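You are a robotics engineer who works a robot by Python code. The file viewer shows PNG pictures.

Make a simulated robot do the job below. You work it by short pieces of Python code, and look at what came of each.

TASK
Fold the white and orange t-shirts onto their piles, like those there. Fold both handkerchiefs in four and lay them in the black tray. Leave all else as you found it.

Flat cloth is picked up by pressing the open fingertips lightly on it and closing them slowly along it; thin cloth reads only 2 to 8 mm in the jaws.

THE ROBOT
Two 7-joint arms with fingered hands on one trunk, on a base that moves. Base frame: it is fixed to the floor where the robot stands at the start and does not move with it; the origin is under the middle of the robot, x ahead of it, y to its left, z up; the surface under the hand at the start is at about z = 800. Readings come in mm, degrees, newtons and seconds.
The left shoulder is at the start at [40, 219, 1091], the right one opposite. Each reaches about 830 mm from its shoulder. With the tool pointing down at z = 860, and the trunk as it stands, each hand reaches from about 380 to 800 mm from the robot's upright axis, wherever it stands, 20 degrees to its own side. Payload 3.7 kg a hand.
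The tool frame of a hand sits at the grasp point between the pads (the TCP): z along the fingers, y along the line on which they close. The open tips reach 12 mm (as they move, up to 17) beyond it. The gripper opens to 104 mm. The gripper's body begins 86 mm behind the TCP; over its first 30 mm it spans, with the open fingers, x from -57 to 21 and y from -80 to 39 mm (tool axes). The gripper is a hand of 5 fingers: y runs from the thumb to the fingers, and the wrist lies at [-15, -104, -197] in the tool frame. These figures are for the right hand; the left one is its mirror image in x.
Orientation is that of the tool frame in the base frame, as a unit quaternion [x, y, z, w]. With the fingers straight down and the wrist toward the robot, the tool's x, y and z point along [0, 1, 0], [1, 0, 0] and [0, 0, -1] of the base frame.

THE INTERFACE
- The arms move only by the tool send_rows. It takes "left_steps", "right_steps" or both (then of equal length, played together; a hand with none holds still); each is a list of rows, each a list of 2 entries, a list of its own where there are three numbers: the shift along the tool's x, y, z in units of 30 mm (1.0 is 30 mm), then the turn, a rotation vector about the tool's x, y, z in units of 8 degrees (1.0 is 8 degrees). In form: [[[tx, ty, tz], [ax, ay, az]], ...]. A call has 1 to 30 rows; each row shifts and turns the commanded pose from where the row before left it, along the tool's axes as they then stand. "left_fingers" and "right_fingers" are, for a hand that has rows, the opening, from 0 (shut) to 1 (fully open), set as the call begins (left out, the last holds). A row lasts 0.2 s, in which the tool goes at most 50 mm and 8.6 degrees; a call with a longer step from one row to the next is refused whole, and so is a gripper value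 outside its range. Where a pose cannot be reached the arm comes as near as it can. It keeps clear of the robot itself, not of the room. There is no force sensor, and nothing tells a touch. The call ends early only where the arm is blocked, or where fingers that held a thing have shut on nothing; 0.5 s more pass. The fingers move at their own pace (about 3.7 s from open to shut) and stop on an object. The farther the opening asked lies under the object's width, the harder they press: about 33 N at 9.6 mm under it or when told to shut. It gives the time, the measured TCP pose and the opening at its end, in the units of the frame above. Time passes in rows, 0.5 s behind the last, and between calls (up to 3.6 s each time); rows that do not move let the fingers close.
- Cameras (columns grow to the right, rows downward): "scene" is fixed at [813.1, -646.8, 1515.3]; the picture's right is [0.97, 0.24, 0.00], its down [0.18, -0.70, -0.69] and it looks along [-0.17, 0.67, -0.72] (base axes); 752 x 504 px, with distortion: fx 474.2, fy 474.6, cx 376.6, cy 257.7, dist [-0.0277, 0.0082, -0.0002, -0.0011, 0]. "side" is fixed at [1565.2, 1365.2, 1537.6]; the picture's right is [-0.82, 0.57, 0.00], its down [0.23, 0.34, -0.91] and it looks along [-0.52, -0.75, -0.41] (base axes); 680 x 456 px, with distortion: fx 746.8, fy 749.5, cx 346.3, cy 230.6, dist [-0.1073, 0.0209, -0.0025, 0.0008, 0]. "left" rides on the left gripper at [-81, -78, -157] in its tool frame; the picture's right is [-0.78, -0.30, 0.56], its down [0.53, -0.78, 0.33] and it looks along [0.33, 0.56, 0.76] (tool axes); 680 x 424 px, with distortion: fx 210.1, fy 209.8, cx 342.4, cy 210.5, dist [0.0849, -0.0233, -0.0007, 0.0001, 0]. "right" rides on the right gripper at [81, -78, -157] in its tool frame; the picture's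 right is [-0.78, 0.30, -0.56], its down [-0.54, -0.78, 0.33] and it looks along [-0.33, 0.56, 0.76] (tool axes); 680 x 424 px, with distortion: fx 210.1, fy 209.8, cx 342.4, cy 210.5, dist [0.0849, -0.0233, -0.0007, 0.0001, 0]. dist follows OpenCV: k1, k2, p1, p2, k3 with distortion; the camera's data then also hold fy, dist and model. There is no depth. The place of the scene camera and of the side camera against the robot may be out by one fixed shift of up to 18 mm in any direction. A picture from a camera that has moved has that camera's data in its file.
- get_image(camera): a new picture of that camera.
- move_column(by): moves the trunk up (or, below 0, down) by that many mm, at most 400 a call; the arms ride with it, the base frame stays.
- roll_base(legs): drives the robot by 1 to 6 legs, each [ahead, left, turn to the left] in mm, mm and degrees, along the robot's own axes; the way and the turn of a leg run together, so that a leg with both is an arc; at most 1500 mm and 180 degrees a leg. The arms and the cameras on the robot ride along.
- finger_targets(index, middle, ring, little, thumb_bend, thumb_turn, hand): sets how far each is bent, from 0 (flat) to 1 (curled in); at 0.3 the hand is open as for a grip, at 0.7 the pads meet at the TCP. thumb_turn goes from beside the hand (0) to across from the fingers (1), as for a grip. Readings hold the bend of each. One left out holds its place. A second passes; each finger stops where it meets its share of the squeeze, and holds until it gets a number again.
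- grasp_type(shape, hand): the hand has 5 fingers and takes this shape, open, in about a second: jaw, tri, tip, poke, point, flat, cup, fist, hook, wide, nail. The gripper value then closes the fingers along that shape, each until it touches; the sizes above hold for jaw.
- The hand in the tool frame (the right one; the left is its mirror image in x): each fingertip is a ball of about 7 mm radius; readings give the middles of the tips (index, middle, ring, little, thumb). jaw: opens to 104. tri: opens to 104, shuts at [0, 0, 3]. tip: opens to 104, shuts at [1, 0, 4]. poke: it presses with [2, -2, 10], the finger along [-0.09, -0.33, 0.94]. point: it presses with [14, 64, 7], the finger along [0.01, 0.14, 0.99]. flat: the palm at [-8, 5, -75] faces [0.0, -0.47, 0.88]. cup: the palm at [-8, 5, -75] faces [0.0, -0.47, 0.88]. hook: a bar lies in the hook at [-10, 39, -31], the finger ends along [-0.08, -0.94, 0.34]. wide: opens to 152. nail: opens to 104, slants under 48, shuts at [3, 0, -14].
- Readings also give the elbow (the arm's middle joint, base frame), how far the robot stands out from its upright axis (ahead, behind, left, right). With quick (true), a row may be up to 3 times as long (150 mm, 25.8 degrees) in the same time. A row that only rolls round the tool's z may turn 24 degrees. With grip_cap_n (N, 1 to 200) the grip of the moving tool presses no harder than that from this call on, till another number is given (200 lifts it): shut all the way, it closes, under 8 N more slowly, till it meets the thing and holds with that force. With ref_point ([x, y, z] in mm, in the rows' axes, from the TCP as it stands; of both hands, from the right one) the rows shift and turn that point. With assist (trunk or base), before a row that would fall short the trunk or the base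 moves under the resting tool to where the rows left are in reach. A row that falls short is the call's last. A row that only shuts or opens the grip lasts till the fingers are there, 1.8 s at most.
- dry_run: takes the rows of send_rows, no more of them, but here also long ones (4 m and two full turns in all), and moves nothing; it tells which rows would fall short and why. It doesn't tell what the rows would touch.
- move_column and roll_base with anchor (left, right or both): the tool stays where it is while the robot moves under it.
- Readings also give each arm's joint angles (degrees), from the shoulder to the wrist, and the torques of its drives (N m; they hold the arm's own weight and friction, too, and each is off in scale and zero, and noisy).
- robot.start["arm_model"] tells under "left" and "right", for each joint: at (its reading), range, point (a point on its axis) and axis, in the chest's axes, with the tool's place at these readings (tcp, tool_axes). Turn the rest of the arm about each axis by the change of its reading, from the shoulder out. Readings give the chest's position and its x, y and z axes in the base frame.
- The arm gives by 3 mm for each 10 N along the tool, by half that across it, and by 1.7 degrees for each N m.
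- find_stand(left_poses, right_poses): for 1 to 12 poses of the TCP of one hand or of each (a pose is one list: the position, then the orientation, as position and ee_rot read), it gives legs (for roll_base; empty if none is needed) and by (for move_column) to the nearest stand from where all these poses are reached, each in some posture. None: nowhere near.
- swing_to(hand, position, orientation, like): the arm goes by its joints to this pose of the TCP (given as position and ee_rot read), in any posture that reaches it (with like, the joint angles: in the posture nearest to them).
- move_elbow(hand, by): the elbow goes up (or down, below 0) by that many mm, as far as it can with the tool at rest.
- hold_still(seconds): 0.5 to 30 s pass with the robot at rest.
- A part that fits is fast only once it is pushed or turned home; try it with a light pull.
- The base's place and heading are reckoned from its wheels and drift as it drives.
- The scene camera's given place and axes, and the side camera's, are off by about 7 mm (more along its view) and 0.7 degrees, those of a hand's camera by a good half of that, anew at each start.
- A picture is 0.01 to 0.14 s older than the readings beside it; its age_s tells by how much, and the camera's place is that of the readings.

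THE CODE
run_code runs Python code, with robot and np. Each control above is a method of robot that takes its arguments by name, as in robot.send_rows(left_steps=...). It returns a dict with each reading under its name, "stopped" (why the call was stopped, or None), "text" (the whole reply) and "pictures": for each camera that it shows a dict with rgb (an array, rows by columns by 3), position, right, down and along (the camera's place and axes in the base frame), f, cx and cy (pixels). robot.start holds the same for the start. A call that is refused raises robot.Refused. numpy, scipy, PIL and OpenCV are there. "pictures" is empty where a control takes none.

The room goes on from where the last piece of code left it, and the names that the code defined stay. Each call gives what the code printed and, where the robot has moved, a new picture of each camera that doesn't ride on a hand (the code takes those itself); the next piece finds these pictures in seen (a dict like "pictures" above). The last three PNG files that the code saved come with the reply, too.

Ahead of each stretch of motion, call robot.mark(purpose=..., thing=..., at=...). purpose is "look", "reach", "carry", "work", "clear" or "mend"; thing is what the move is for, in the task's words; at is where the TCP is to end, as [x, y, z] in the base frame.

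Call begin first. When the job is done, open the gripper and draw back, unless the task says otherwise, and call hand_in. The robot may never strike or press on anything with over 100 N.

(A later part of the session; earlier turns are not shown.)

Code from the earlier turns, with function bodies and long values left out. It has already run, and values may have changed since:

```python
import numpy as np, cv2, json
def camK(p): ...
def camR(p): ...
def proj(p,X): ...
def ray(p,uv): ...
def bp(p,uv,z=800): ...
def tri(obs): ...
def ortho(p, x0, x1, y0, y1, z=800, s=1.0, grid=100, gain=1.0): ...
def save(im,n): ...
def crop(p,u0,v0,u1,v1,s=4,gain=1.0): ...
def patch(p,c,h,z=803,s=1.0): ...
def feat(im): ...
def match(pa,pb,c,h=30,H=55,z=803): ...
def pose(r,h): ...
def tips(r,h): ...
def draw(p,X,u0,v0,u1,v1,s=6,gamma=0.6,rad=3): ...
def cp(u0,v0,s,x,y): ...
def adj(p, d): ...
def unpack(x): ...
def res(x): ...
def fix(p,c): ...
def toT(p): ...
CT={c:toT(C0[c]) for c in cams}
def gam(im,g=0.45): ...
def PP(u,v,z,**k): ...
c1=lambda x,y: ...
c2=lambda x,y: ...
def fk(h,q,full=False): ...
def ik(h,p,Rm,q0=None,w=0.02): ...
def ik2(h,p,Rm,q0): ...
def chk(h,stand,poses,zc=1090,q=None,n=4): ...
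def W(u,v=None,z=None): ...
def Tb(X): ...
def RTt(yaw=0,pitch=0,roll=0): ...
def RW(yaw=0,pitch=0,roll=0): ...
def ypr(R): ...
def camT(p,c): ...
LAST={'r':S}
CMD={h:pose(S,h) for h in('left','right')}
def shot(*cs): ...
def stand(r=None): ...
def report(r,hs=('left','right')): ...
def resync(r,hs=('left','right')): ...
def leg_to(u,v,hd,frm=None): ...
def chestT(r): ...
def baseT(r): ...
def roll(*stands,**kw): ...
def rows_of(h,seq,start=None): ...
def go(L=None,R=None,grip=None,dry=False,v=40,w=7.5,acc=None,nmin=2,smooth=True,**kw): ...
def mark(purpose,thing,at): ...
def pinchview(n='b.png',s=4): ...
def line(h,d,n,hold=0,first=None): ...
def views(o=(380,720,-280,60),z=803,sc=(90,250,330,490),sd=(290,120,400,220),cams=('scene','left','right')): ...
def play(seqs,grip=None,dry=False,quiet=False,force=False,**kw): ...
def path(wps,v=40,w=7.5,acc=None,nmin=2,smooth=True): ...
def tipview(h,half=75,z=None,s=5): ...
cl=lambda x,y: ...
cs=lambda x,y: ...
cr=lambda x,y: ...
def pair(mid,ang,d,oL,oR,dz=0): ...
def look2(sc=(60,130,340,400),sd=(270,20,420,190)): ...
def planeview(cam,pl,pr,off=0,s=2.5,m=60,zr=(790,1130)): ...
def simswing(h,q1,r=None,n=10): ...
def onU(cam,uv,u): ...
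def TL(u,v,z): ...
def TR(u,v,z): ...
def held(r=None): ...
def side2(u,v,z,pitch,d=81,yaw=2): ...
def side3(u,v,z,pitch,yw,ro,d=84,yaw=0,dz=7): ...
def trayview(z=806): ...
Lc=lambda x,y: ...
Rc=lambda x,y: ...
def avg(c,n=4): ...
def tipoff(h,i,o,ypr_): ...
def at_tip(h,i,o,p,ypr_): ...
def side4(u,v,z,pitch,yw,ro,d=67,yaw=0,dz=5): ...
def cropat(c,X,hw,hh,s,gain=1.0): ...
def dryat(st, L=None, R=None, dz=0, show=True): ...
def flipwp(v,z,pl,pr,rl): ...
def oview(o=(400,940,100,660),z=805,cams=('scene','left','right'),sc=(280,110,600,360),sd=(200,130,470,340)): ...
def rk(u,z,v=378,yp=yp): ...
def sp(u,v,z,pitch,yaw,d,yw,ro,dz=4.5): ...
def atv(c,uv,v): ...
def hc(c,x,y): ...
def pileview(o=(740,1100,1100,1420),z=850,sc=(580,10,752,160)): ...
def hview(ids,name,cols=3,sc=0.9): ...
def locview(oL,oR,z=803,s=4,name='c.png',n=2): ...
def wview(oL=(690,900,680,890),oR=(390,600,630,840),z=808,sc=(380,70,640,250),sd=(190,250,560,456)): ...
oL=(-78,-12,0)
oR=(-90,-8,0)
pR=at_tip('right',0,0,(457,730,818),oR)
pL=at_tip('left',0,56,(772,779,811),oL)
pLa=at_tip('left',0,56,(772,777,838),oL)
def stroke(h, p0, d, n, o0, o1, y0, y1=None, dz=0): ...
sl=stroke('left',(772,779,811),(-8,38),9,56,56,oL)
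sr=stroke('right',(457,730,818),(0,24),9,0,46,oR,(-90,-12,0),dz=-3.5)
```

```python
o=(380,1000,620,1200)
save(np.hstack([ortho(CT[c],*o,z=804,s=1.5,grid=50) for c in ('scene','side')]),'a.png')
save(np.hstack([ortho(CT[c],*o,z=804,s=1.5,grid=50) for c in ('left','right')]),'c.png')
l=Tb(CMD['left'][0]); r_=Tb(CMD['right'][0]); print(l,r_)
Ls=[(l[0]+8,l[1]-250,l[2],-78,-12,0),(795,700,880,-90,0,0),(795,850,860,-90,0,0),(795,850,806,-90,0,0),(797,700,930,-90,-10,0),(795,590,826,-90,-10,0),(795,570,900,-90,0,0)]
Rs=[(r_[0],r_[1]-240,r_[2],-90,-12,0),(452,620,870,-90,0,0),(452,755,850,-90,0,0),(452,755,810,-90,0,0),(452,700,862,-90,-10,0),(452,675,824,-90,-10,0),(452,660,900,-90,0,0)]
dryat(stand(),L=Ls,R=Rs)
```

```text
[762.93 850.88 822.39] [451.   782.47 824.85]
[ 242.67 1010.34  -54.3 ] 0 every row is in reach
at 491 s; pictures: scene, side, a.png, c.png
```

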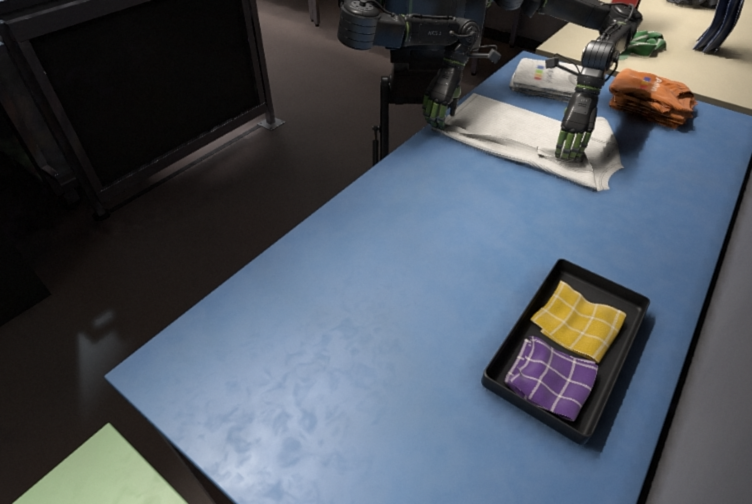

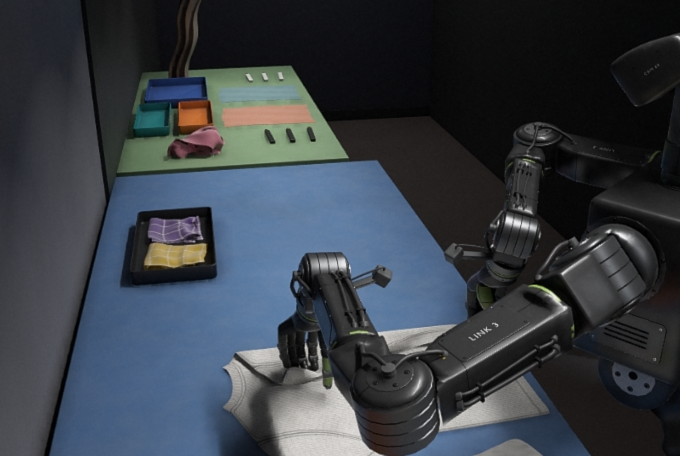

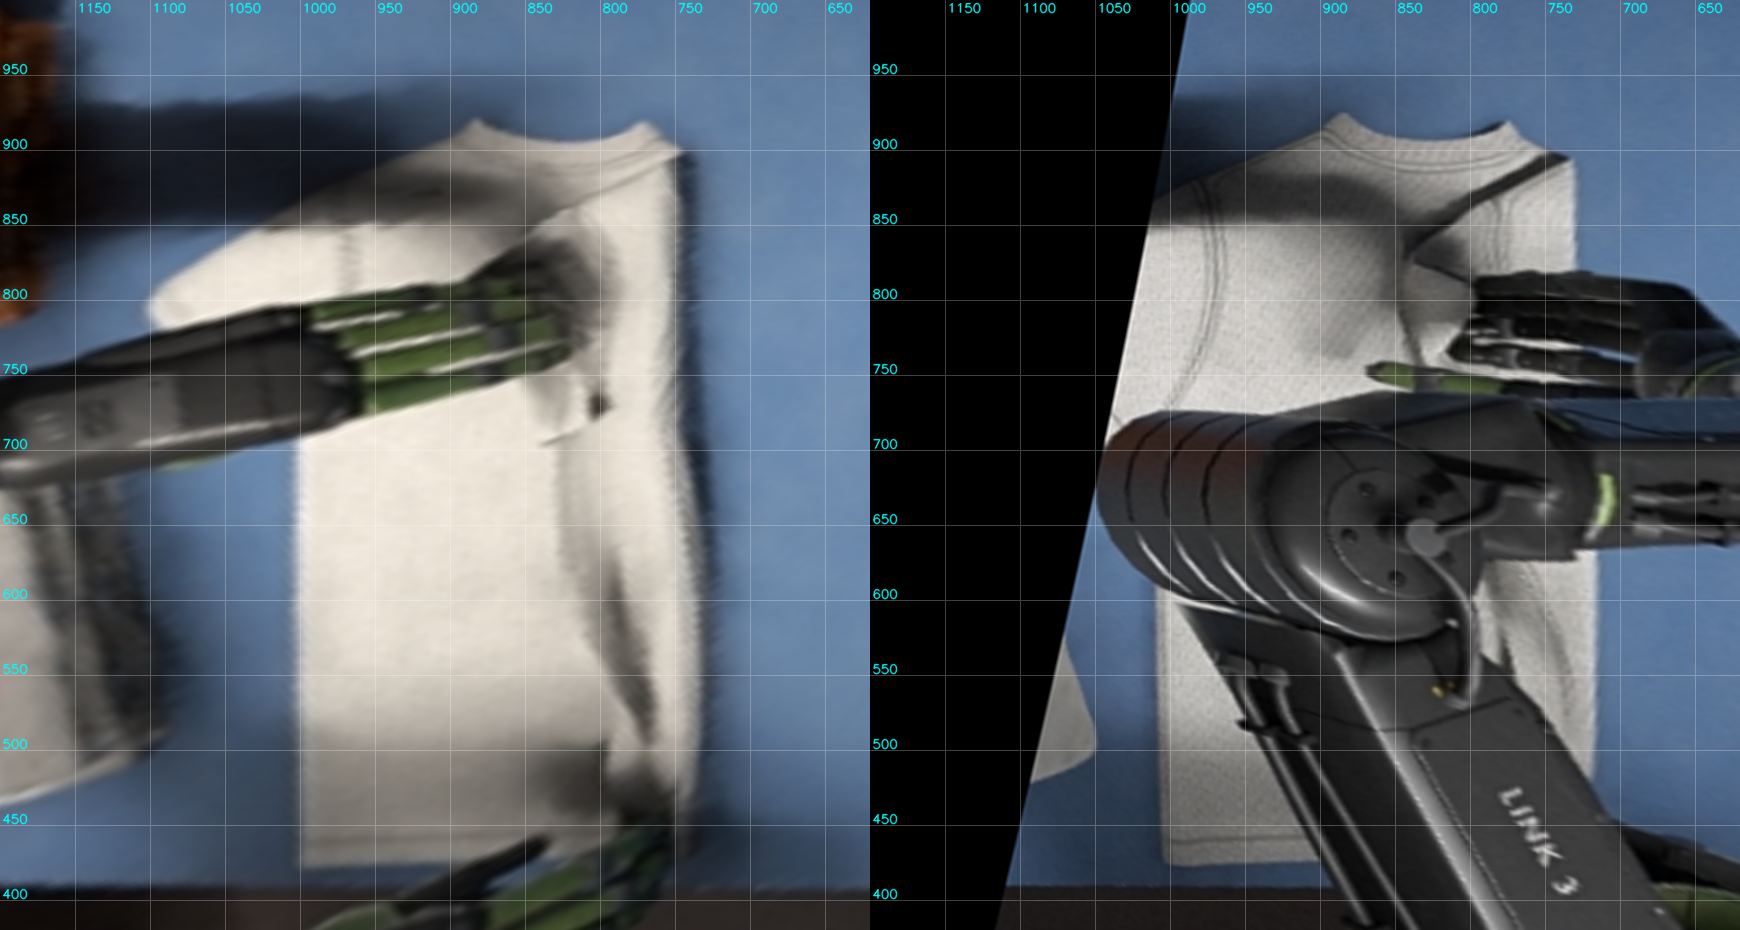

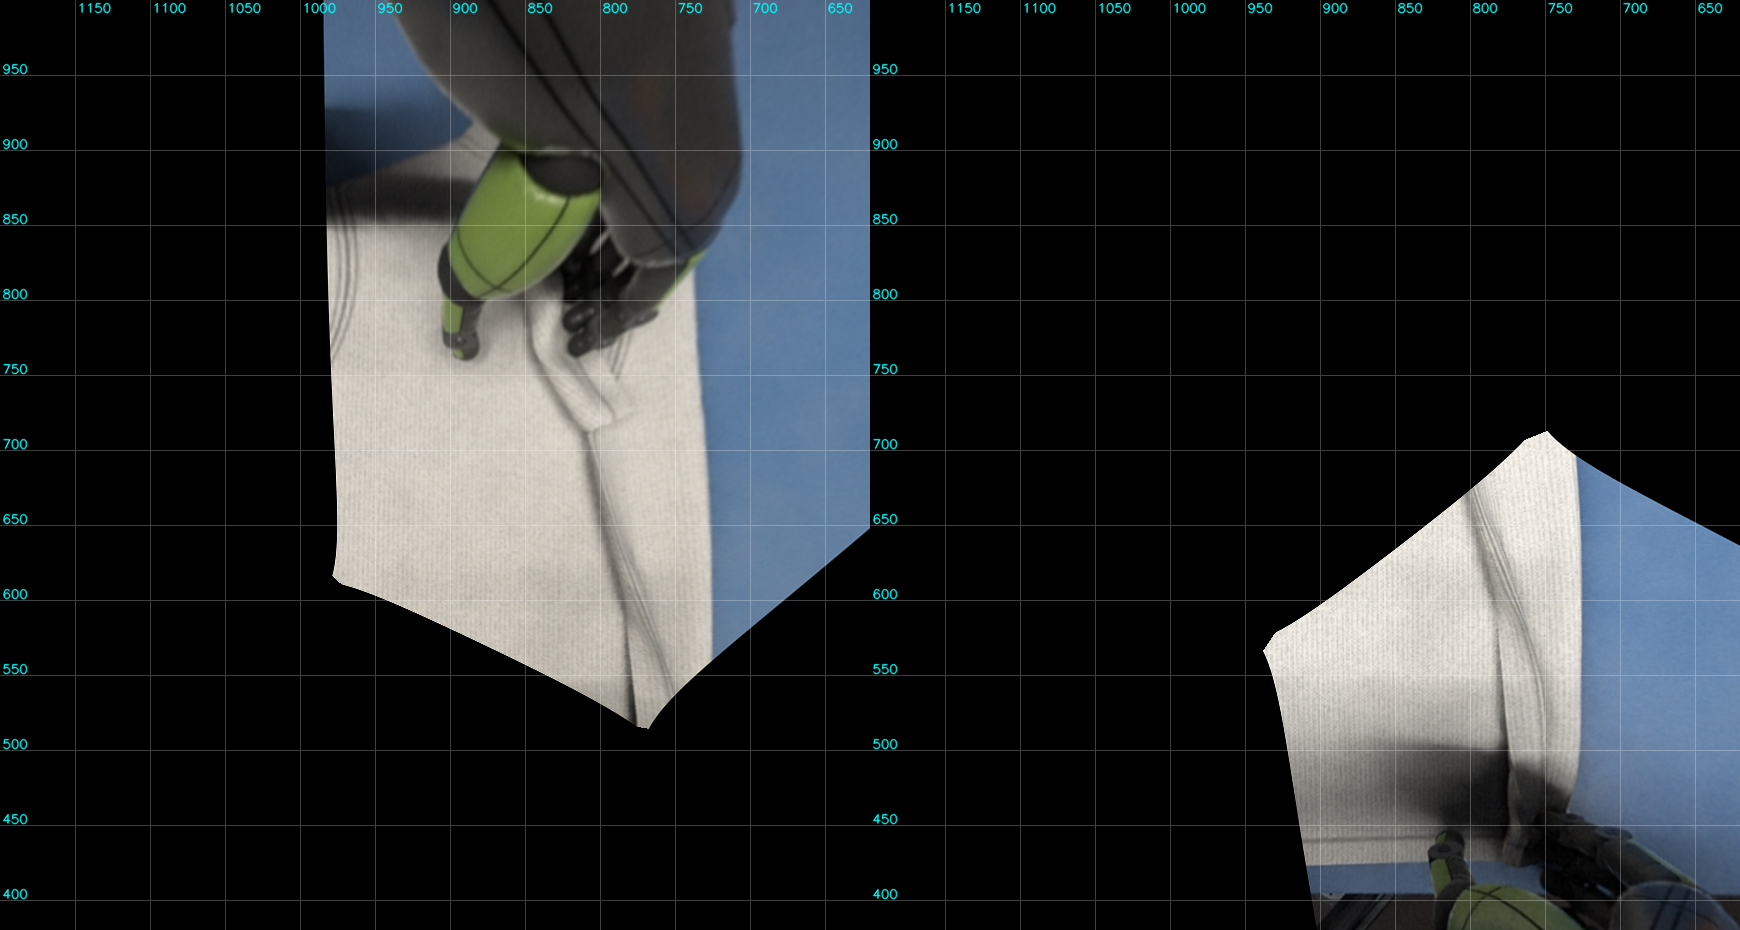

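```python
mark('work','white t-shirt',(778,615,812))
tl=Tb(tips(LAST['r'],'left')[0]); tr=Tb(tips(LAST['r'],'right')[0]); print(tl,tr)
L1=at_tip('left',0,56,(tl[0],tl[1]-2,808),(-78,4,0)); R1=at_tip('right',0,46,(tr[0],tr[1]-2,812),(-90,2,0))
L2=at_tip('left',0,56,(tl[0]+14,tl[1]-236,808),(-78,4,0)); R2=at_tip('right',0,46,(tr[0]+14,tr[1]-230,812),(-90,4,0))
print(np.round([L1,L2,R1,R2]))
go(L=[L1,L2],R=[R1,R2],v=20,w=4,dry=True)
go(L=[L1],R=[R1],v=10,w=4)
```

```text
[764.45 816.91 811.57] [457.16 755.7  815.99]
[[763. 851. 810. -78.   4.   0.]
 [777. 617. 810. -78.   4.   0.]
 [451. 784. 815. -90.   2.   0.]
 [465. 556. 814. -90.   4.   0.]]
18 rows: every row is in reach
left [762.6 851.  814. ] ypr [-78.    4.1   0.2] dev [-0.4  0.4  4.3] grip 56.5 q [ 34  84 -48 118  68 -40  15] tipz [812.5 812.7 816.3 828.7 808.9]
right [450.3 785.3 816.4] ypr [-90.1   2.2  -0.1] dev [-0.9  1.5  1.2] grip 46.4 q [  88   -8 -105  116   68 -115  159] tipz [813.4 813.8 818.  829.6 811.9]
t 493.1 stand [ 242.7 1010.3  -54.3] chest z 1090.4
at 493 s; pictures: scene, side
```

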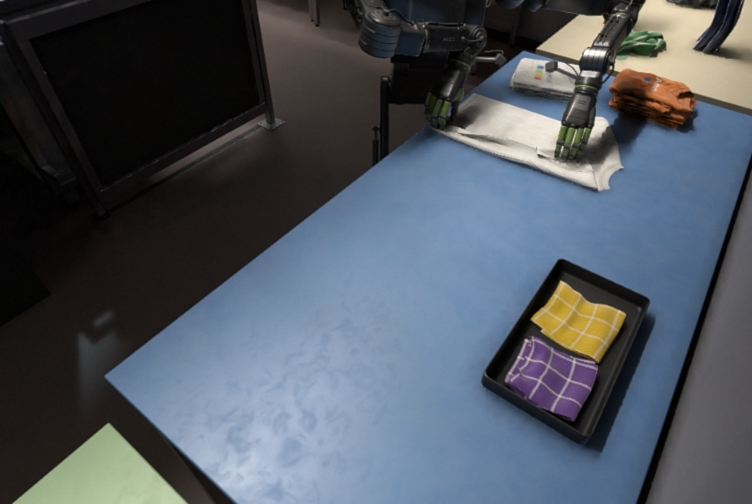

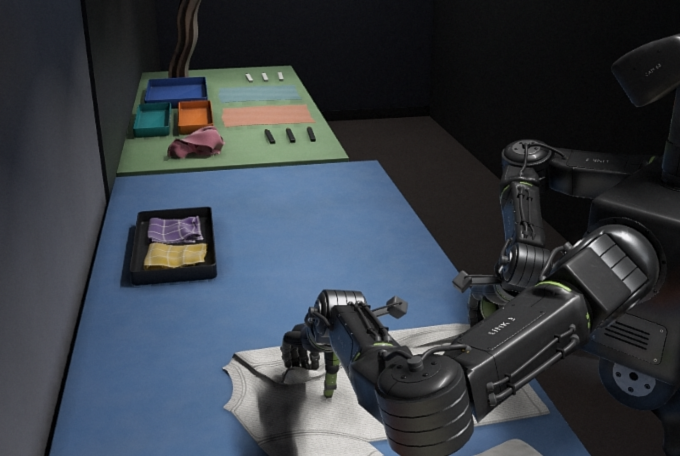

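```python
L2=L2[:2]+(L2[2]-0.8,)+L2[3:]; R2=R2[:2]+(R2[2]-1.0,)+R2[3:]
f=0.3; Lm=tuple(np.array(L1)*(1-f)+np.array(L2)*f); Rm=tuple(np.array(R1)*(1-f)+np.array(R2)*f); Rm=Rm[:2]+(R2[2],)+R2[3:]
go(L=[Lm],R=[Rm],v=16,w=4)
def topview(o=(380,1000,480,1100),z=804,s=1.4,cams=(('scene','side'),('left','right'))):
    for c in ('scene','side','left','right'): avg(c,2)
    save(np.hstack([ortho(CT[c],*o,z=z,s=s,grid=50) for c in cams[0]]),'a.png')
    save(np.hstack([ortho(CT[c],*o,z=z,s=s,grid=50) for c in cams[1]]),'c.png')
topview()
```

```text
left [767.3 780.8 813. ] ypr [-77.9   4.1   0. ] dev [0.1 0.5 3.5] grip 42.3 q [ 41  67 -47 110  63 -52  15] tipz [811.1 812.  814.1 826.8 809.1]
right [455.2 717.4 817.2] ypr [-90.    4.    0.1] dev [-0.2  1.9  4.1] grip 45.5 q [  93    0 -109  115   65 -108  151] tipz [815.1 814.  819.6 831.2 811.3]
t 494.9 stand [ 242.7 1010.3  -54.3] chest z 1090.2
at 495 s; pictures: scene, side, a.png, c.png
```

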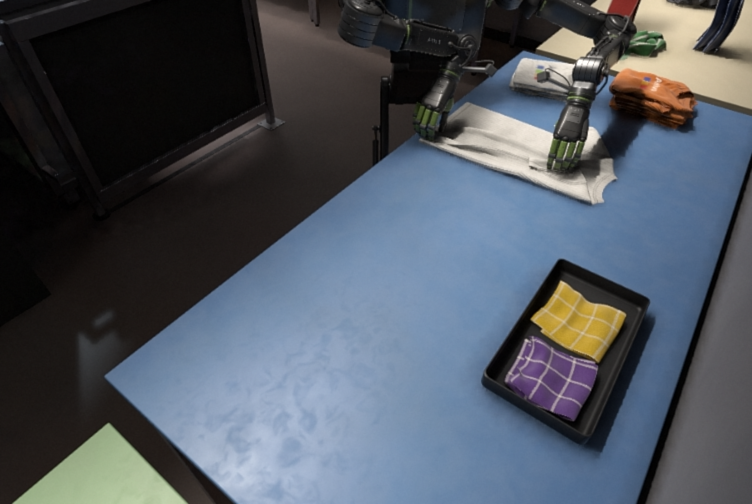

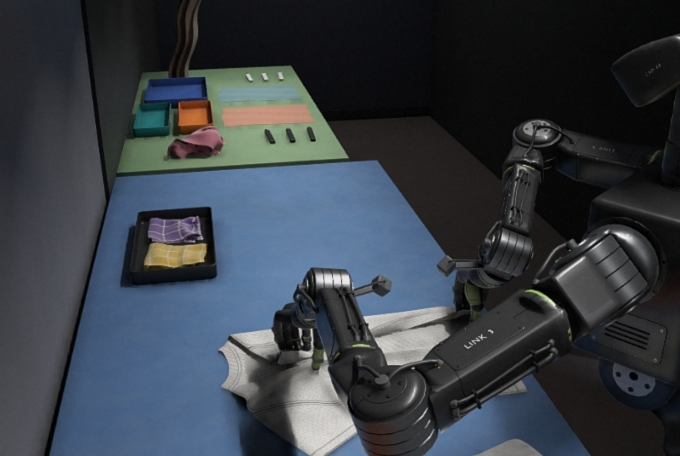

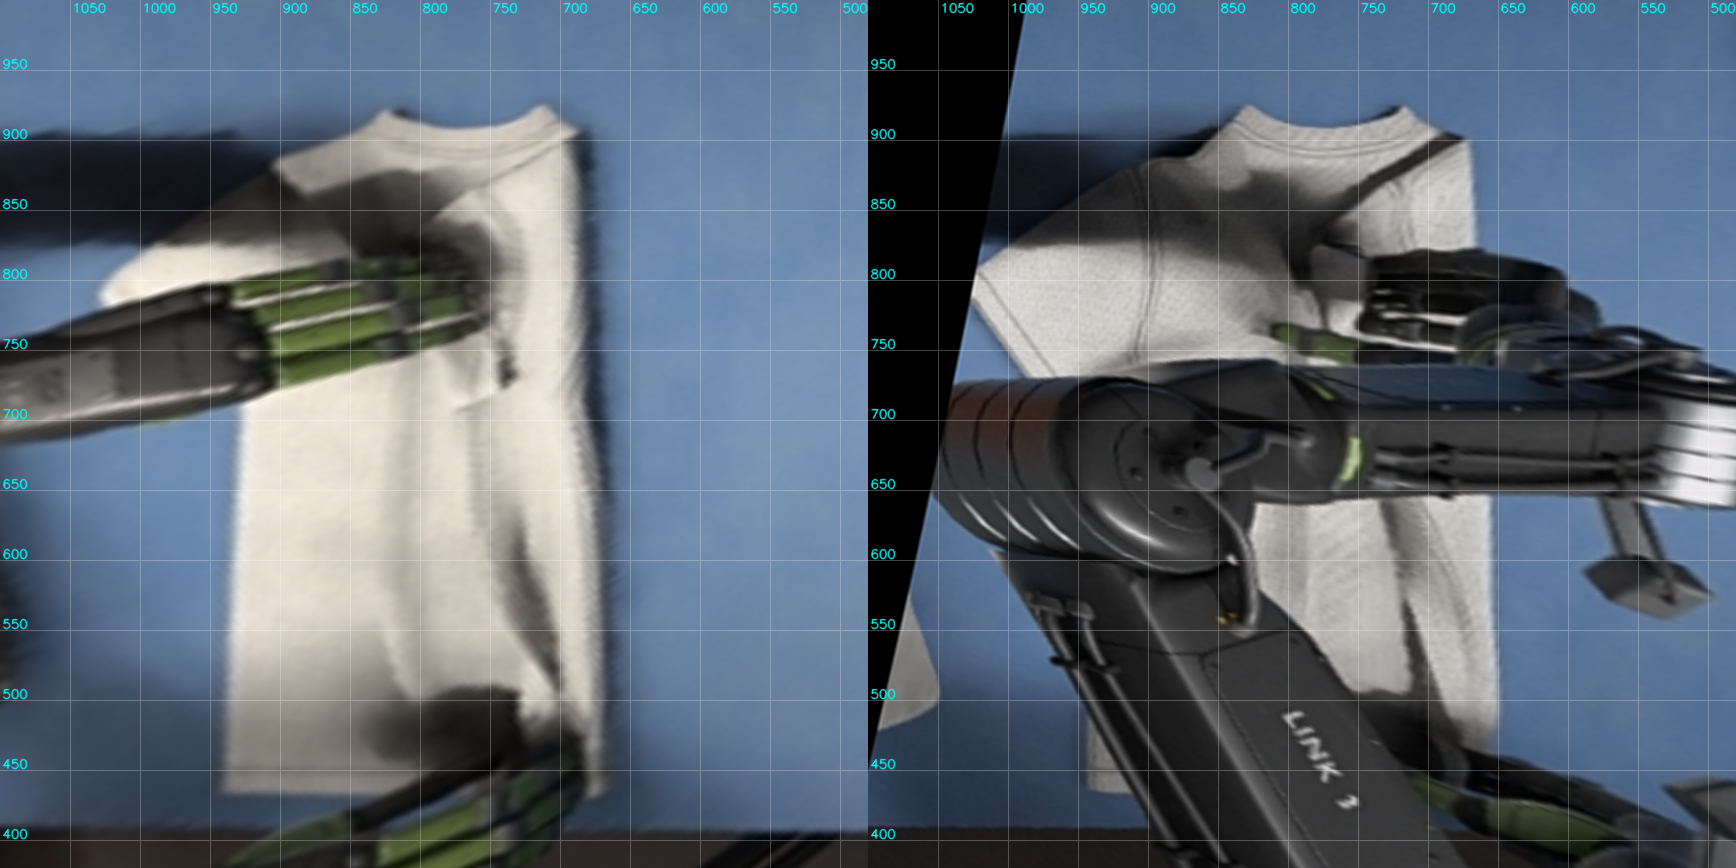

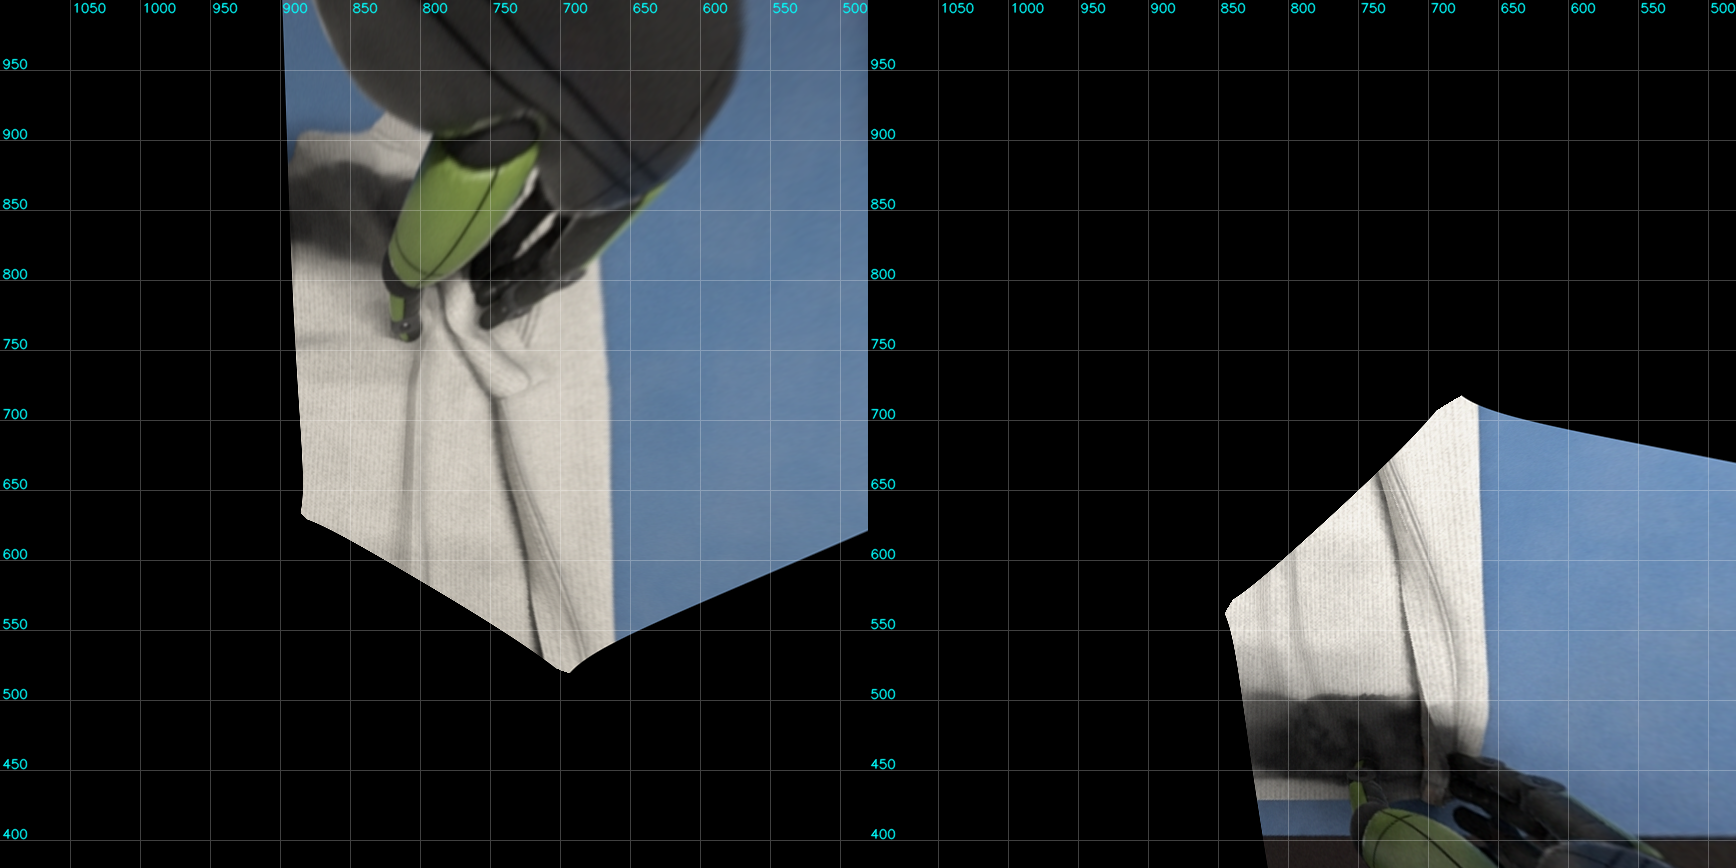

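```python
held(); print(LAST['r']['left_bend'])
save(gam(cv2.resize(np.vstack([CT['left']['rgb'],CT['right']['rgb']]),None,fx=1.9,fy=1.9,interpolation=cv2.INTER_CUBIC),1.3),'b.png')
A=gam(crop(CT['scene'],400,80,640,230,s=6),1.3); B=gam(crop(CT['side'],200,280,440,456,s=6),1.2)
save(np.vstack([A,B[:850]]),'a.png')
```

```text
left [[-5.4, 25.8, 3.8], [11.6, 27.8, 3.0], [0.3, -27.4, 1.9]]
right [[6.3, 30.5, 4.2], [-9.9, 30.0, 5.3], [-1.5, -32.3, 3.7]]
[0.55, 0.54, 0.57, 0.58, 0.53, 1.0]
at 495 s; pictures: b.png, a.png
```

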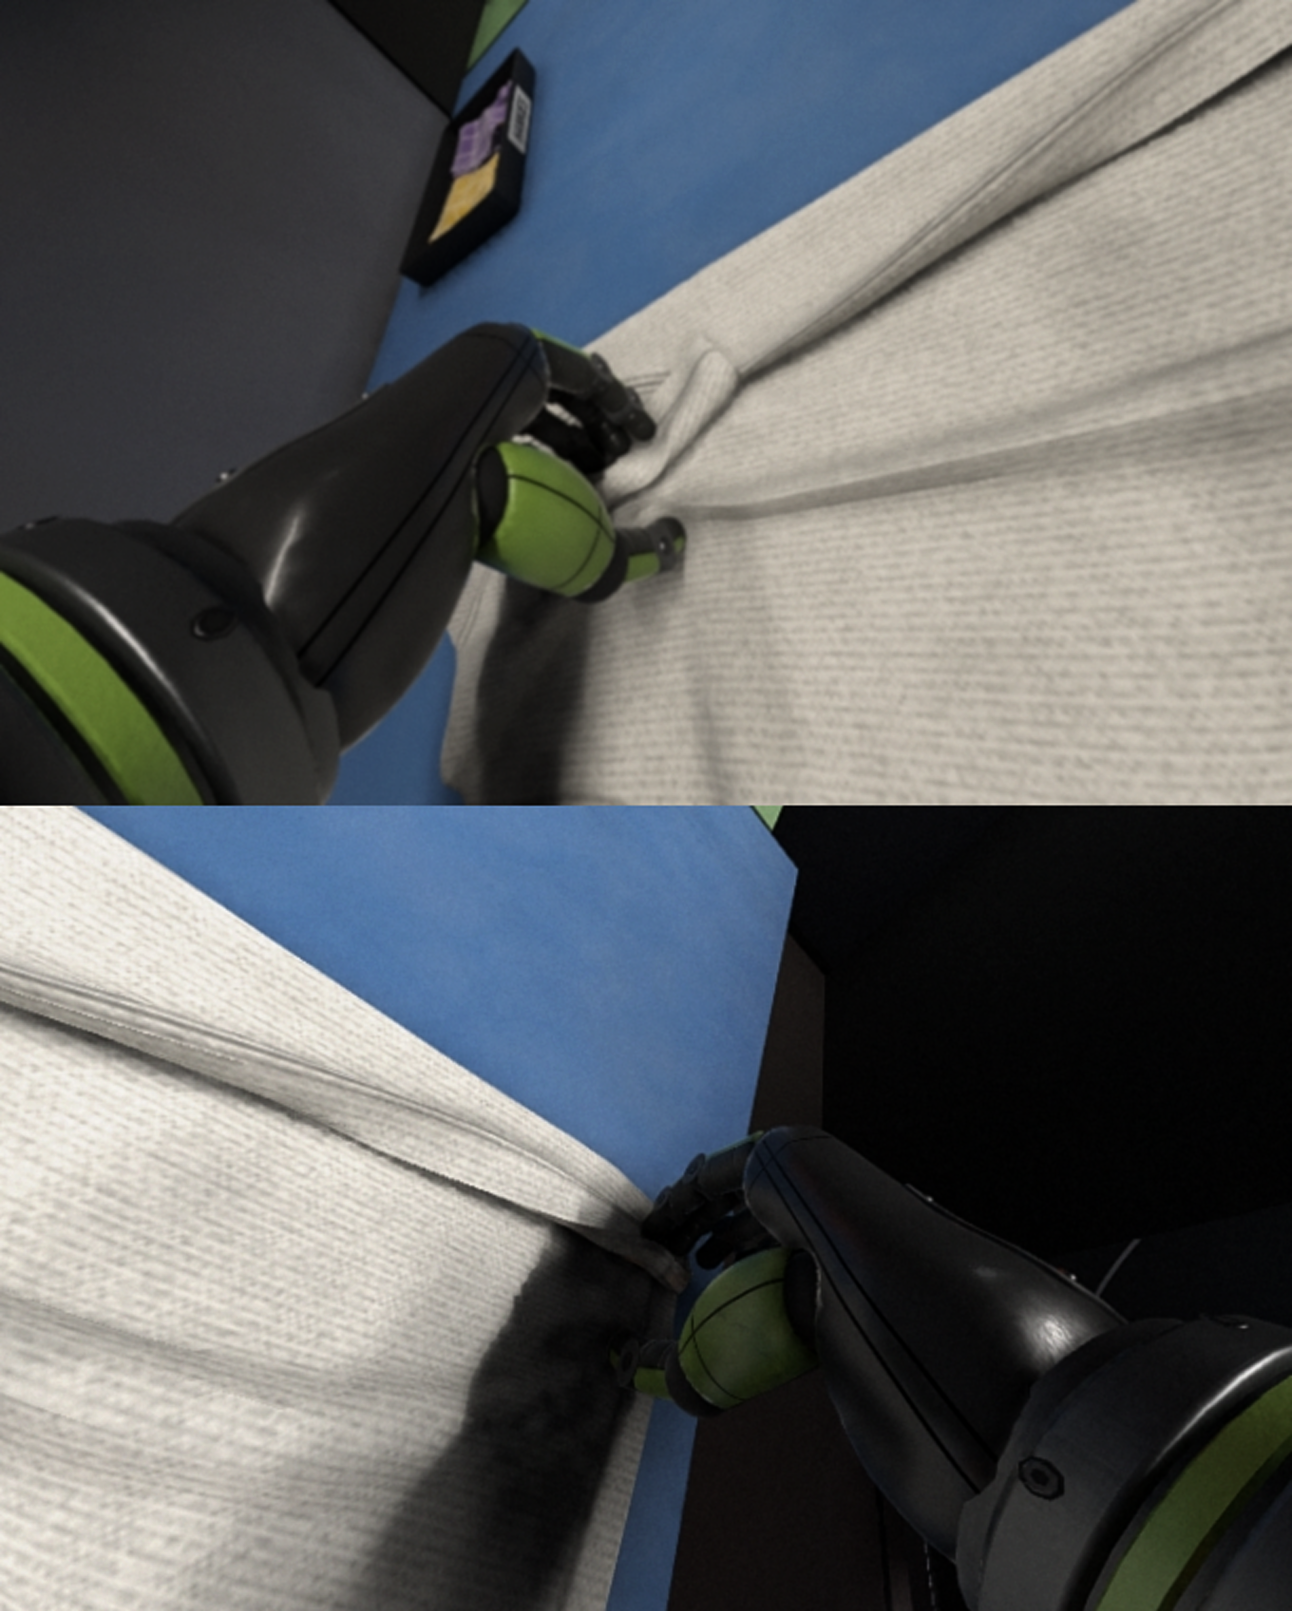

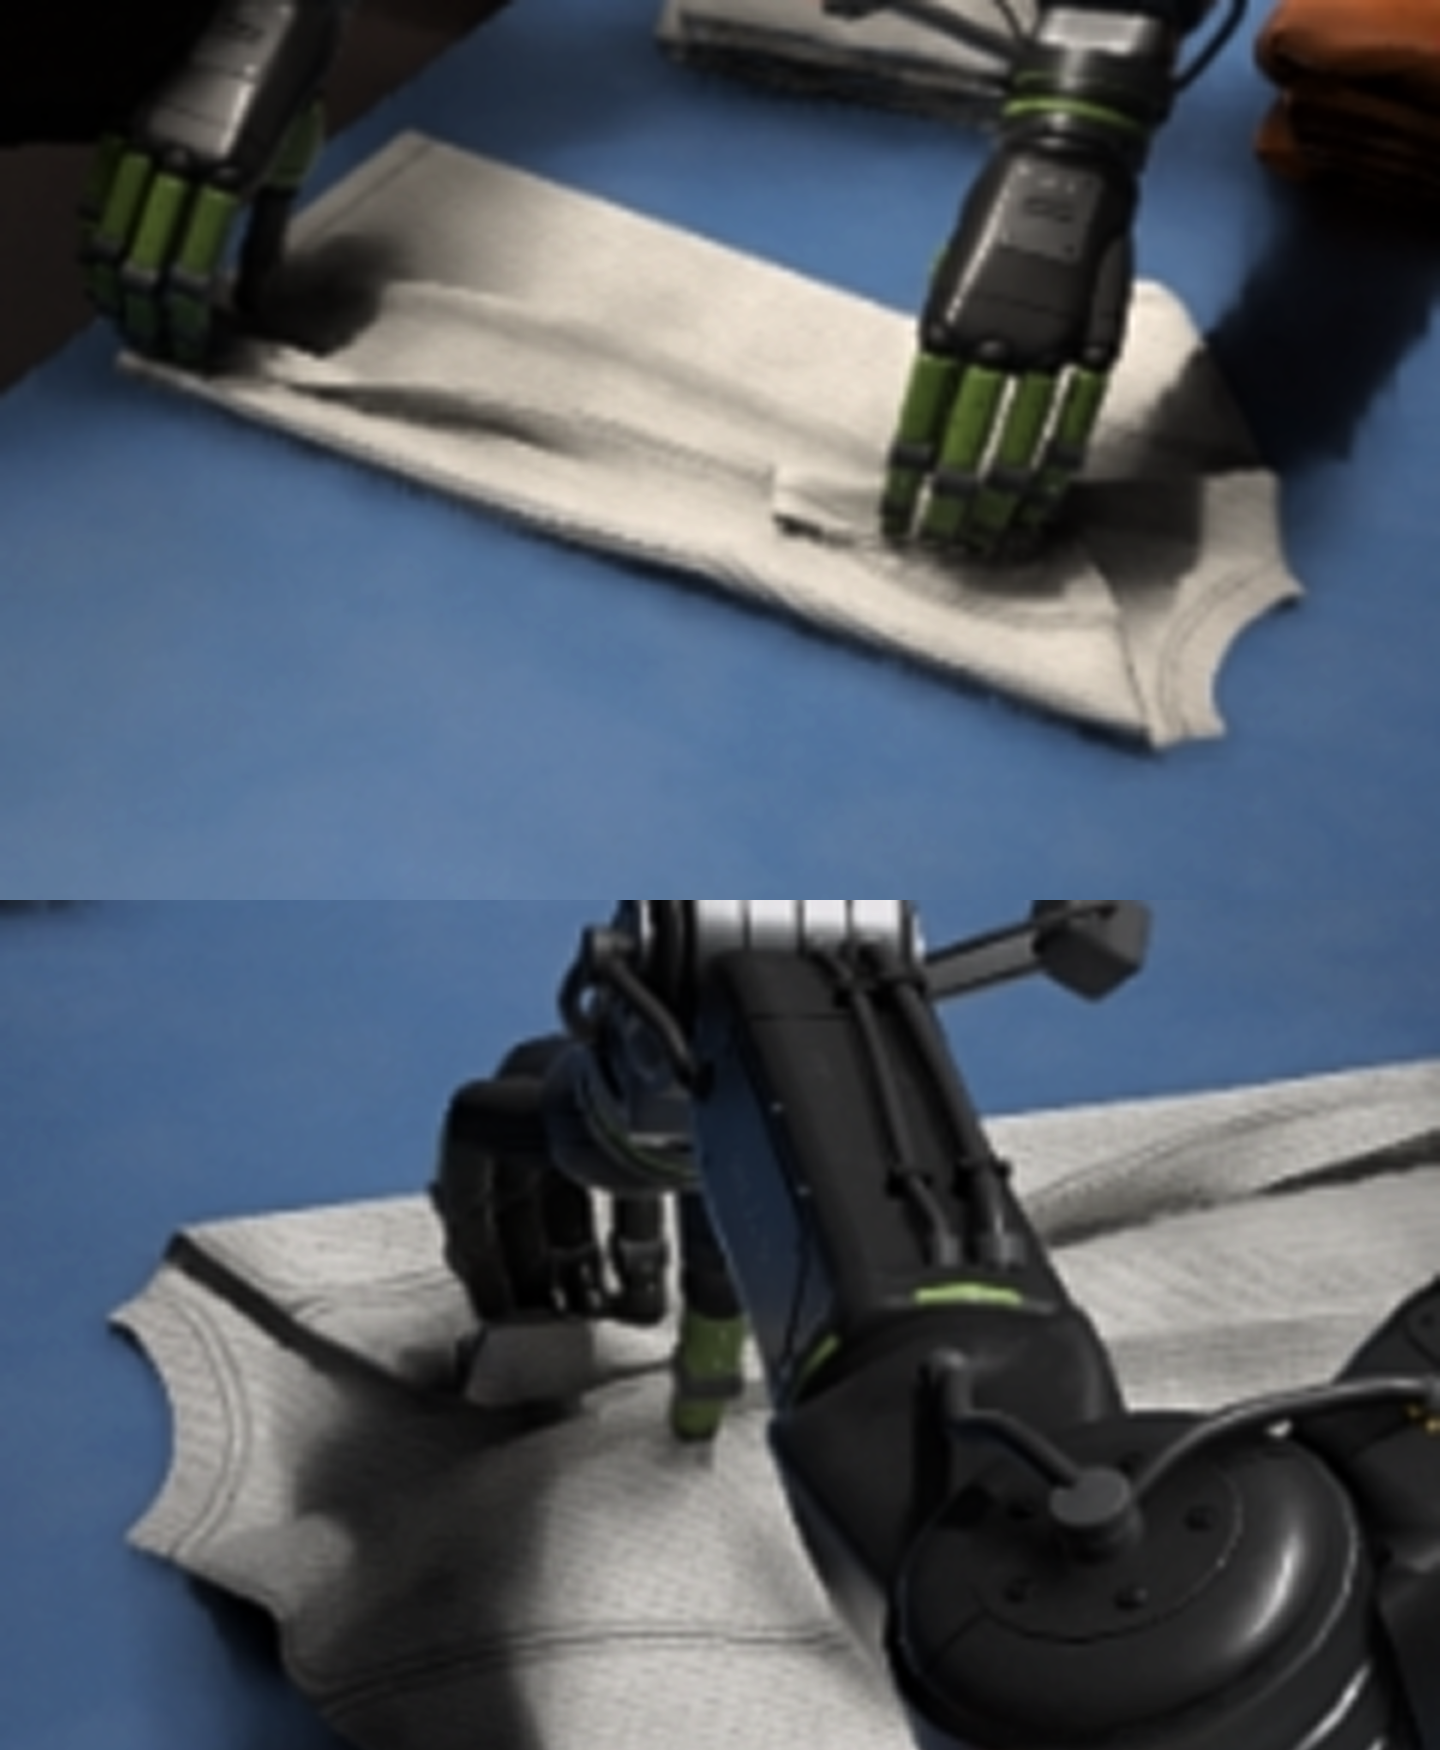

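```python
L2b=L2[:2]+(L2[2]+0.3,)+L2[3:]; R2b=R2[:2]+(R2[2]+0.8,)+R2[3:]
go(L=[L2b],R=[R2b],v=20,w=4,grip={'left':60,'right':48})
held()
topview(o=(380,1000,380,1000))
```

```text
left [776.3 616.4 812.3] ypr [-77.8   4.   -0.1] dev [-0.7 -0.2  3.1] grip 32.8 q [ 59  37 -53  78  57 -59   8] tipz [810.7 810.4 813.7 824.6 808.1]
right [465.1 556.4 817.2] ypr [-89.8   4.    0.1] dev [-0.1  0.4  3.3] grip 48.4 q [  97   17 -114  104   57  -91  127] tipz [814.7 815.5 819.1 832.  812. ]
t 498.1 stand [ 242.7 1010.3  -54.3] chest z 1088.1
left [[-6.6, 22.6, 3.2], [11.0, 23.8, 3.6], [0.5, -24.8, 2.5]]
right [[6.4, 31.7, 4.7], [-10.9, 31.0, 3.8], [-0.4, -31.6, 3.0]]
at 498 s; pictures: scene, side, a.png, c.png
```

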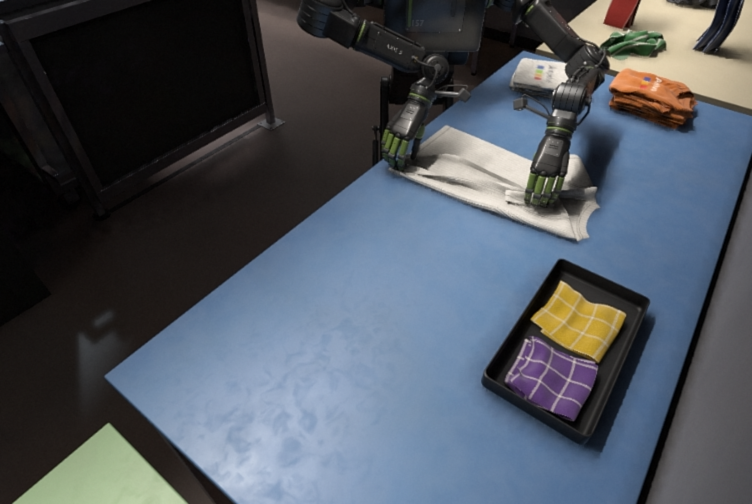

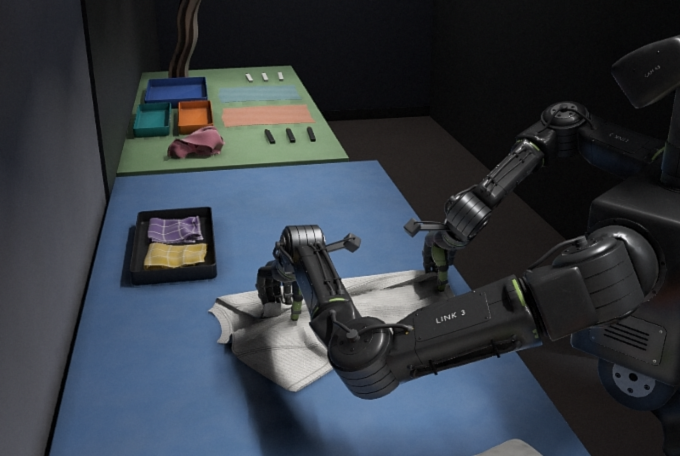

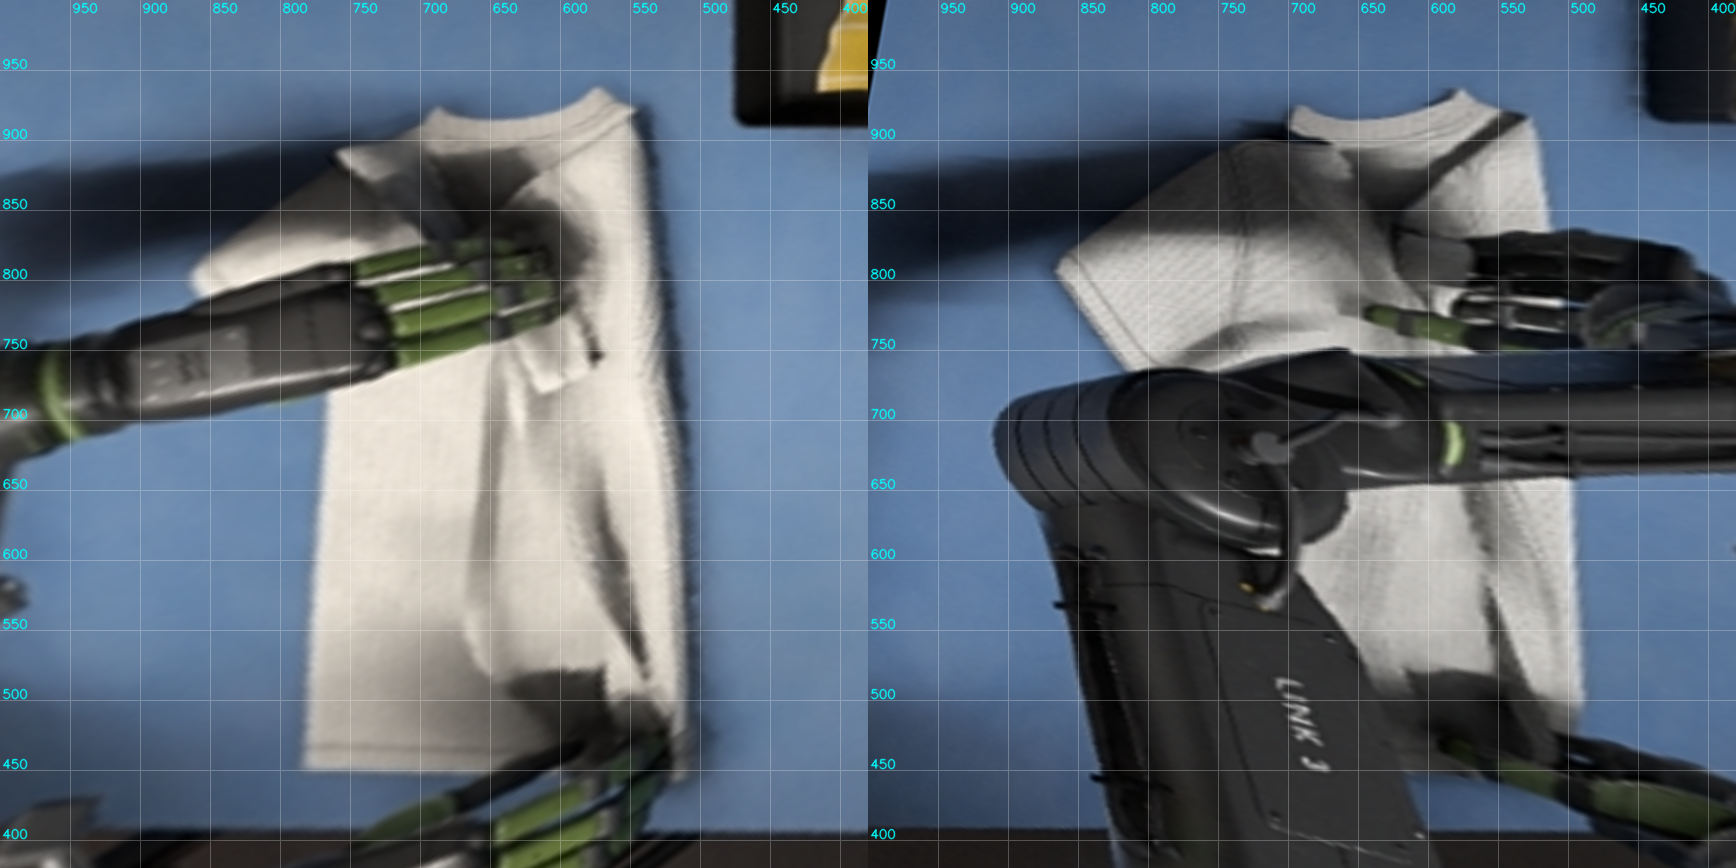

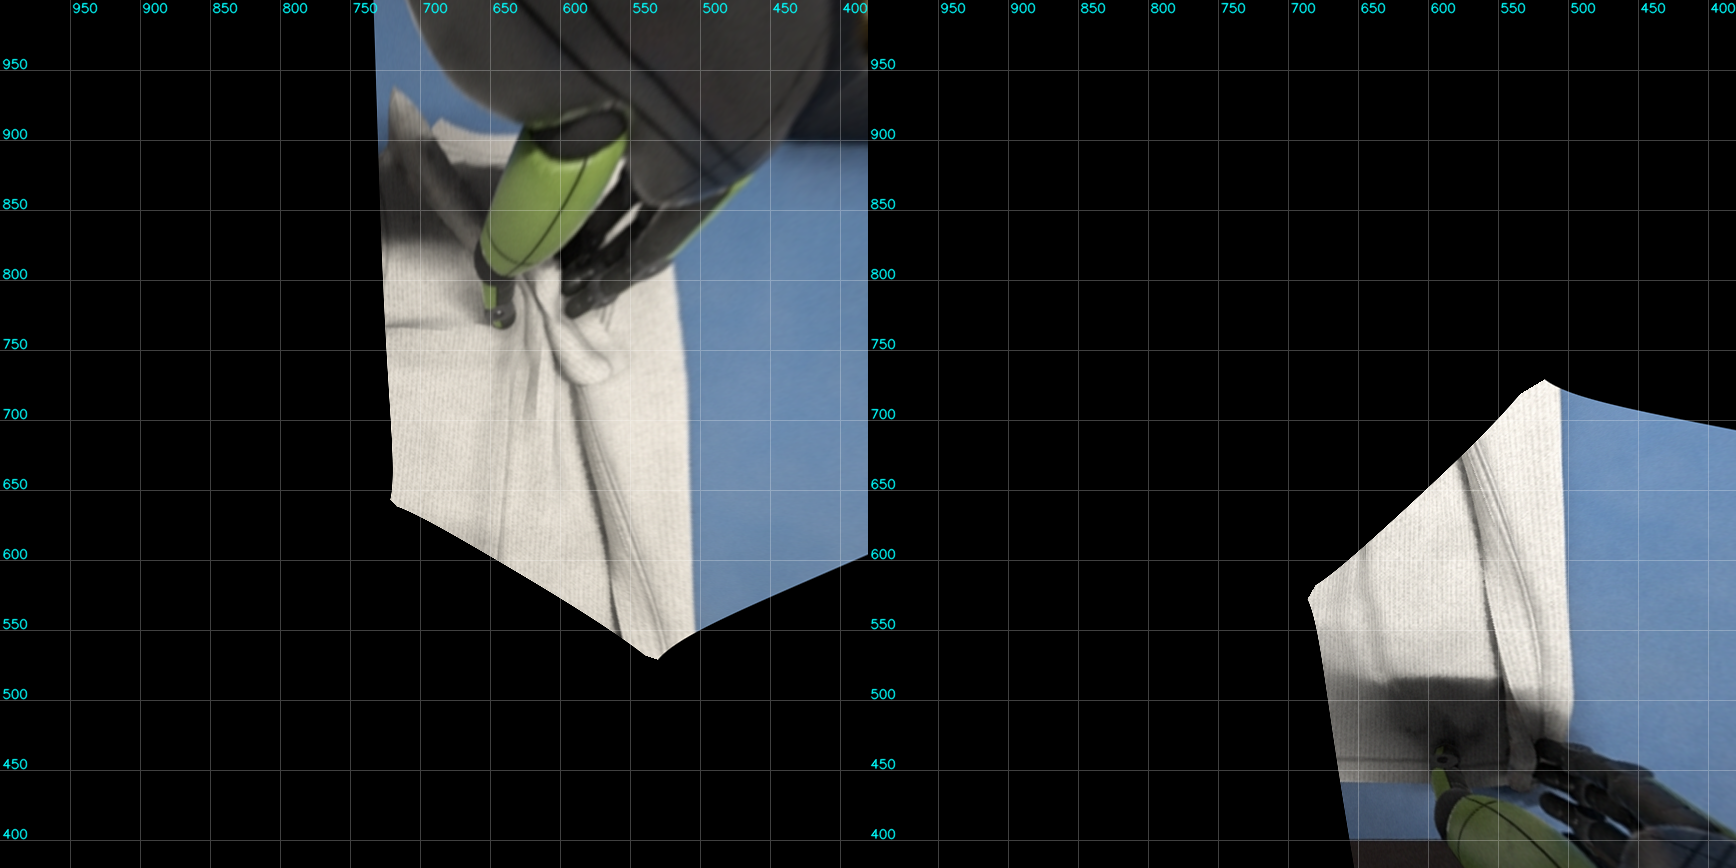

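```python
mark('reach','white t-shirt',(795,835,808))
go(L=[(776,617,832,-78,4,0),(783,680,872,-82,2,0),(793,800,868,-89,0,0),(795,833,846,-90,0,0)],
   R=[(465,557,836,-90,4,0),(466,610,868,-90,2,0),(470,730,864,-90,0,0),(472,758,846,-90,0,0)],v=28,w=4,grip={'left':30,'right':27})
locview((690,900,700,910),(390,600,680,890))
avg('scene',2); shot('side')
save(np.hstack([ortho(CT[c],380,1000,400,950,z=804,s=1.5,grid=50) for c in ('scene','side')]),'a.png')
```

```text
STOPPED stopped in row 5 (right hand): the held thing left the tool; the commanded pose is now the measured one
left [781.4 663.6 868.1] ypr [-80.7   2.7   0.2] dev [ -13.6 -169.4   22.1] grip 30.7 q [ 60  46 -50  88  64 -67   6] tipz [864.4 865.8 869.8 881.4 865. ]
right [465.5 597.  866.2] ypr [-89.8   2.6  -0.1] dev [  -6.5 -161.    20.2] grip 25.2 q [ 102   16 -108  109   65  -97  129] tipz [863.1 862.9 868.5 879.8 862.1]
t 499.4 stand [ 242.7 1010.3  -54.3] chest z 1090.1
clock: 499.4
left_position: [976.4, 312.4, 868.1]
left_ee_rot: [0.993, -0.116, -0.001, 0.024]
left_grip_width: 30.7
left_shape: jaw
left_bend: [0.59, 0.58, 0.58, 0.59, 0.58, 1.0]
left_fingertips: [[-6.5, 20.9, 4.7], [11.0, 22.0, 3.4], [27.0, 22.7, -0.5], [42.9, 24.1, -12.0], [-0.4, -22.9, 2.0]]
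left_joint angles: [60.4, 45.5, -49.8, 88.3, 63.8, -66.9, 6.2]
left_joint torques: [23.2, 3.45, 4.12, 2.46, 0.12, 0.89, -0.2]
left_elbow: [1090.9, 694.0, 986.9]
right_position: [659.2, 372.3, 866.2]
right
Traceback (most recent call last):
  File "code210", line 3, in <module>
    go(L=[(776,617,832,-78,4,0),(783,680,872,-82,2,0),(793,800,868,-89,0,0),(795,833,846,-90,0,0)],
    ~~^^^^^^^^^^^^^^^^^^^^^^^^^^^^^^^^^^^^^^^^^^^^^^^^^^^^^^^^^^^^^^^^^^^^^^^^^^^^^^^^^^^^^^^^^^^^^
  File "code12", line 94, in go
    return play(path(wps,v,w,acc,nmin,smooth),grip,dry,**kw)
  File "code26", line 21, in play
    report(r,seqs.keys()); print(r['text'][:500]); resync(r,seqs.keys()); raise RuntimeError('stopped or fell short')
                                                                          ^^^^^^^^^^^^^^^^^^^^^^^^^^^^^^^^^^^^^^^^^^^
RuntimeError: stopped or fell short
at 499 s; pictures: scene, side
```

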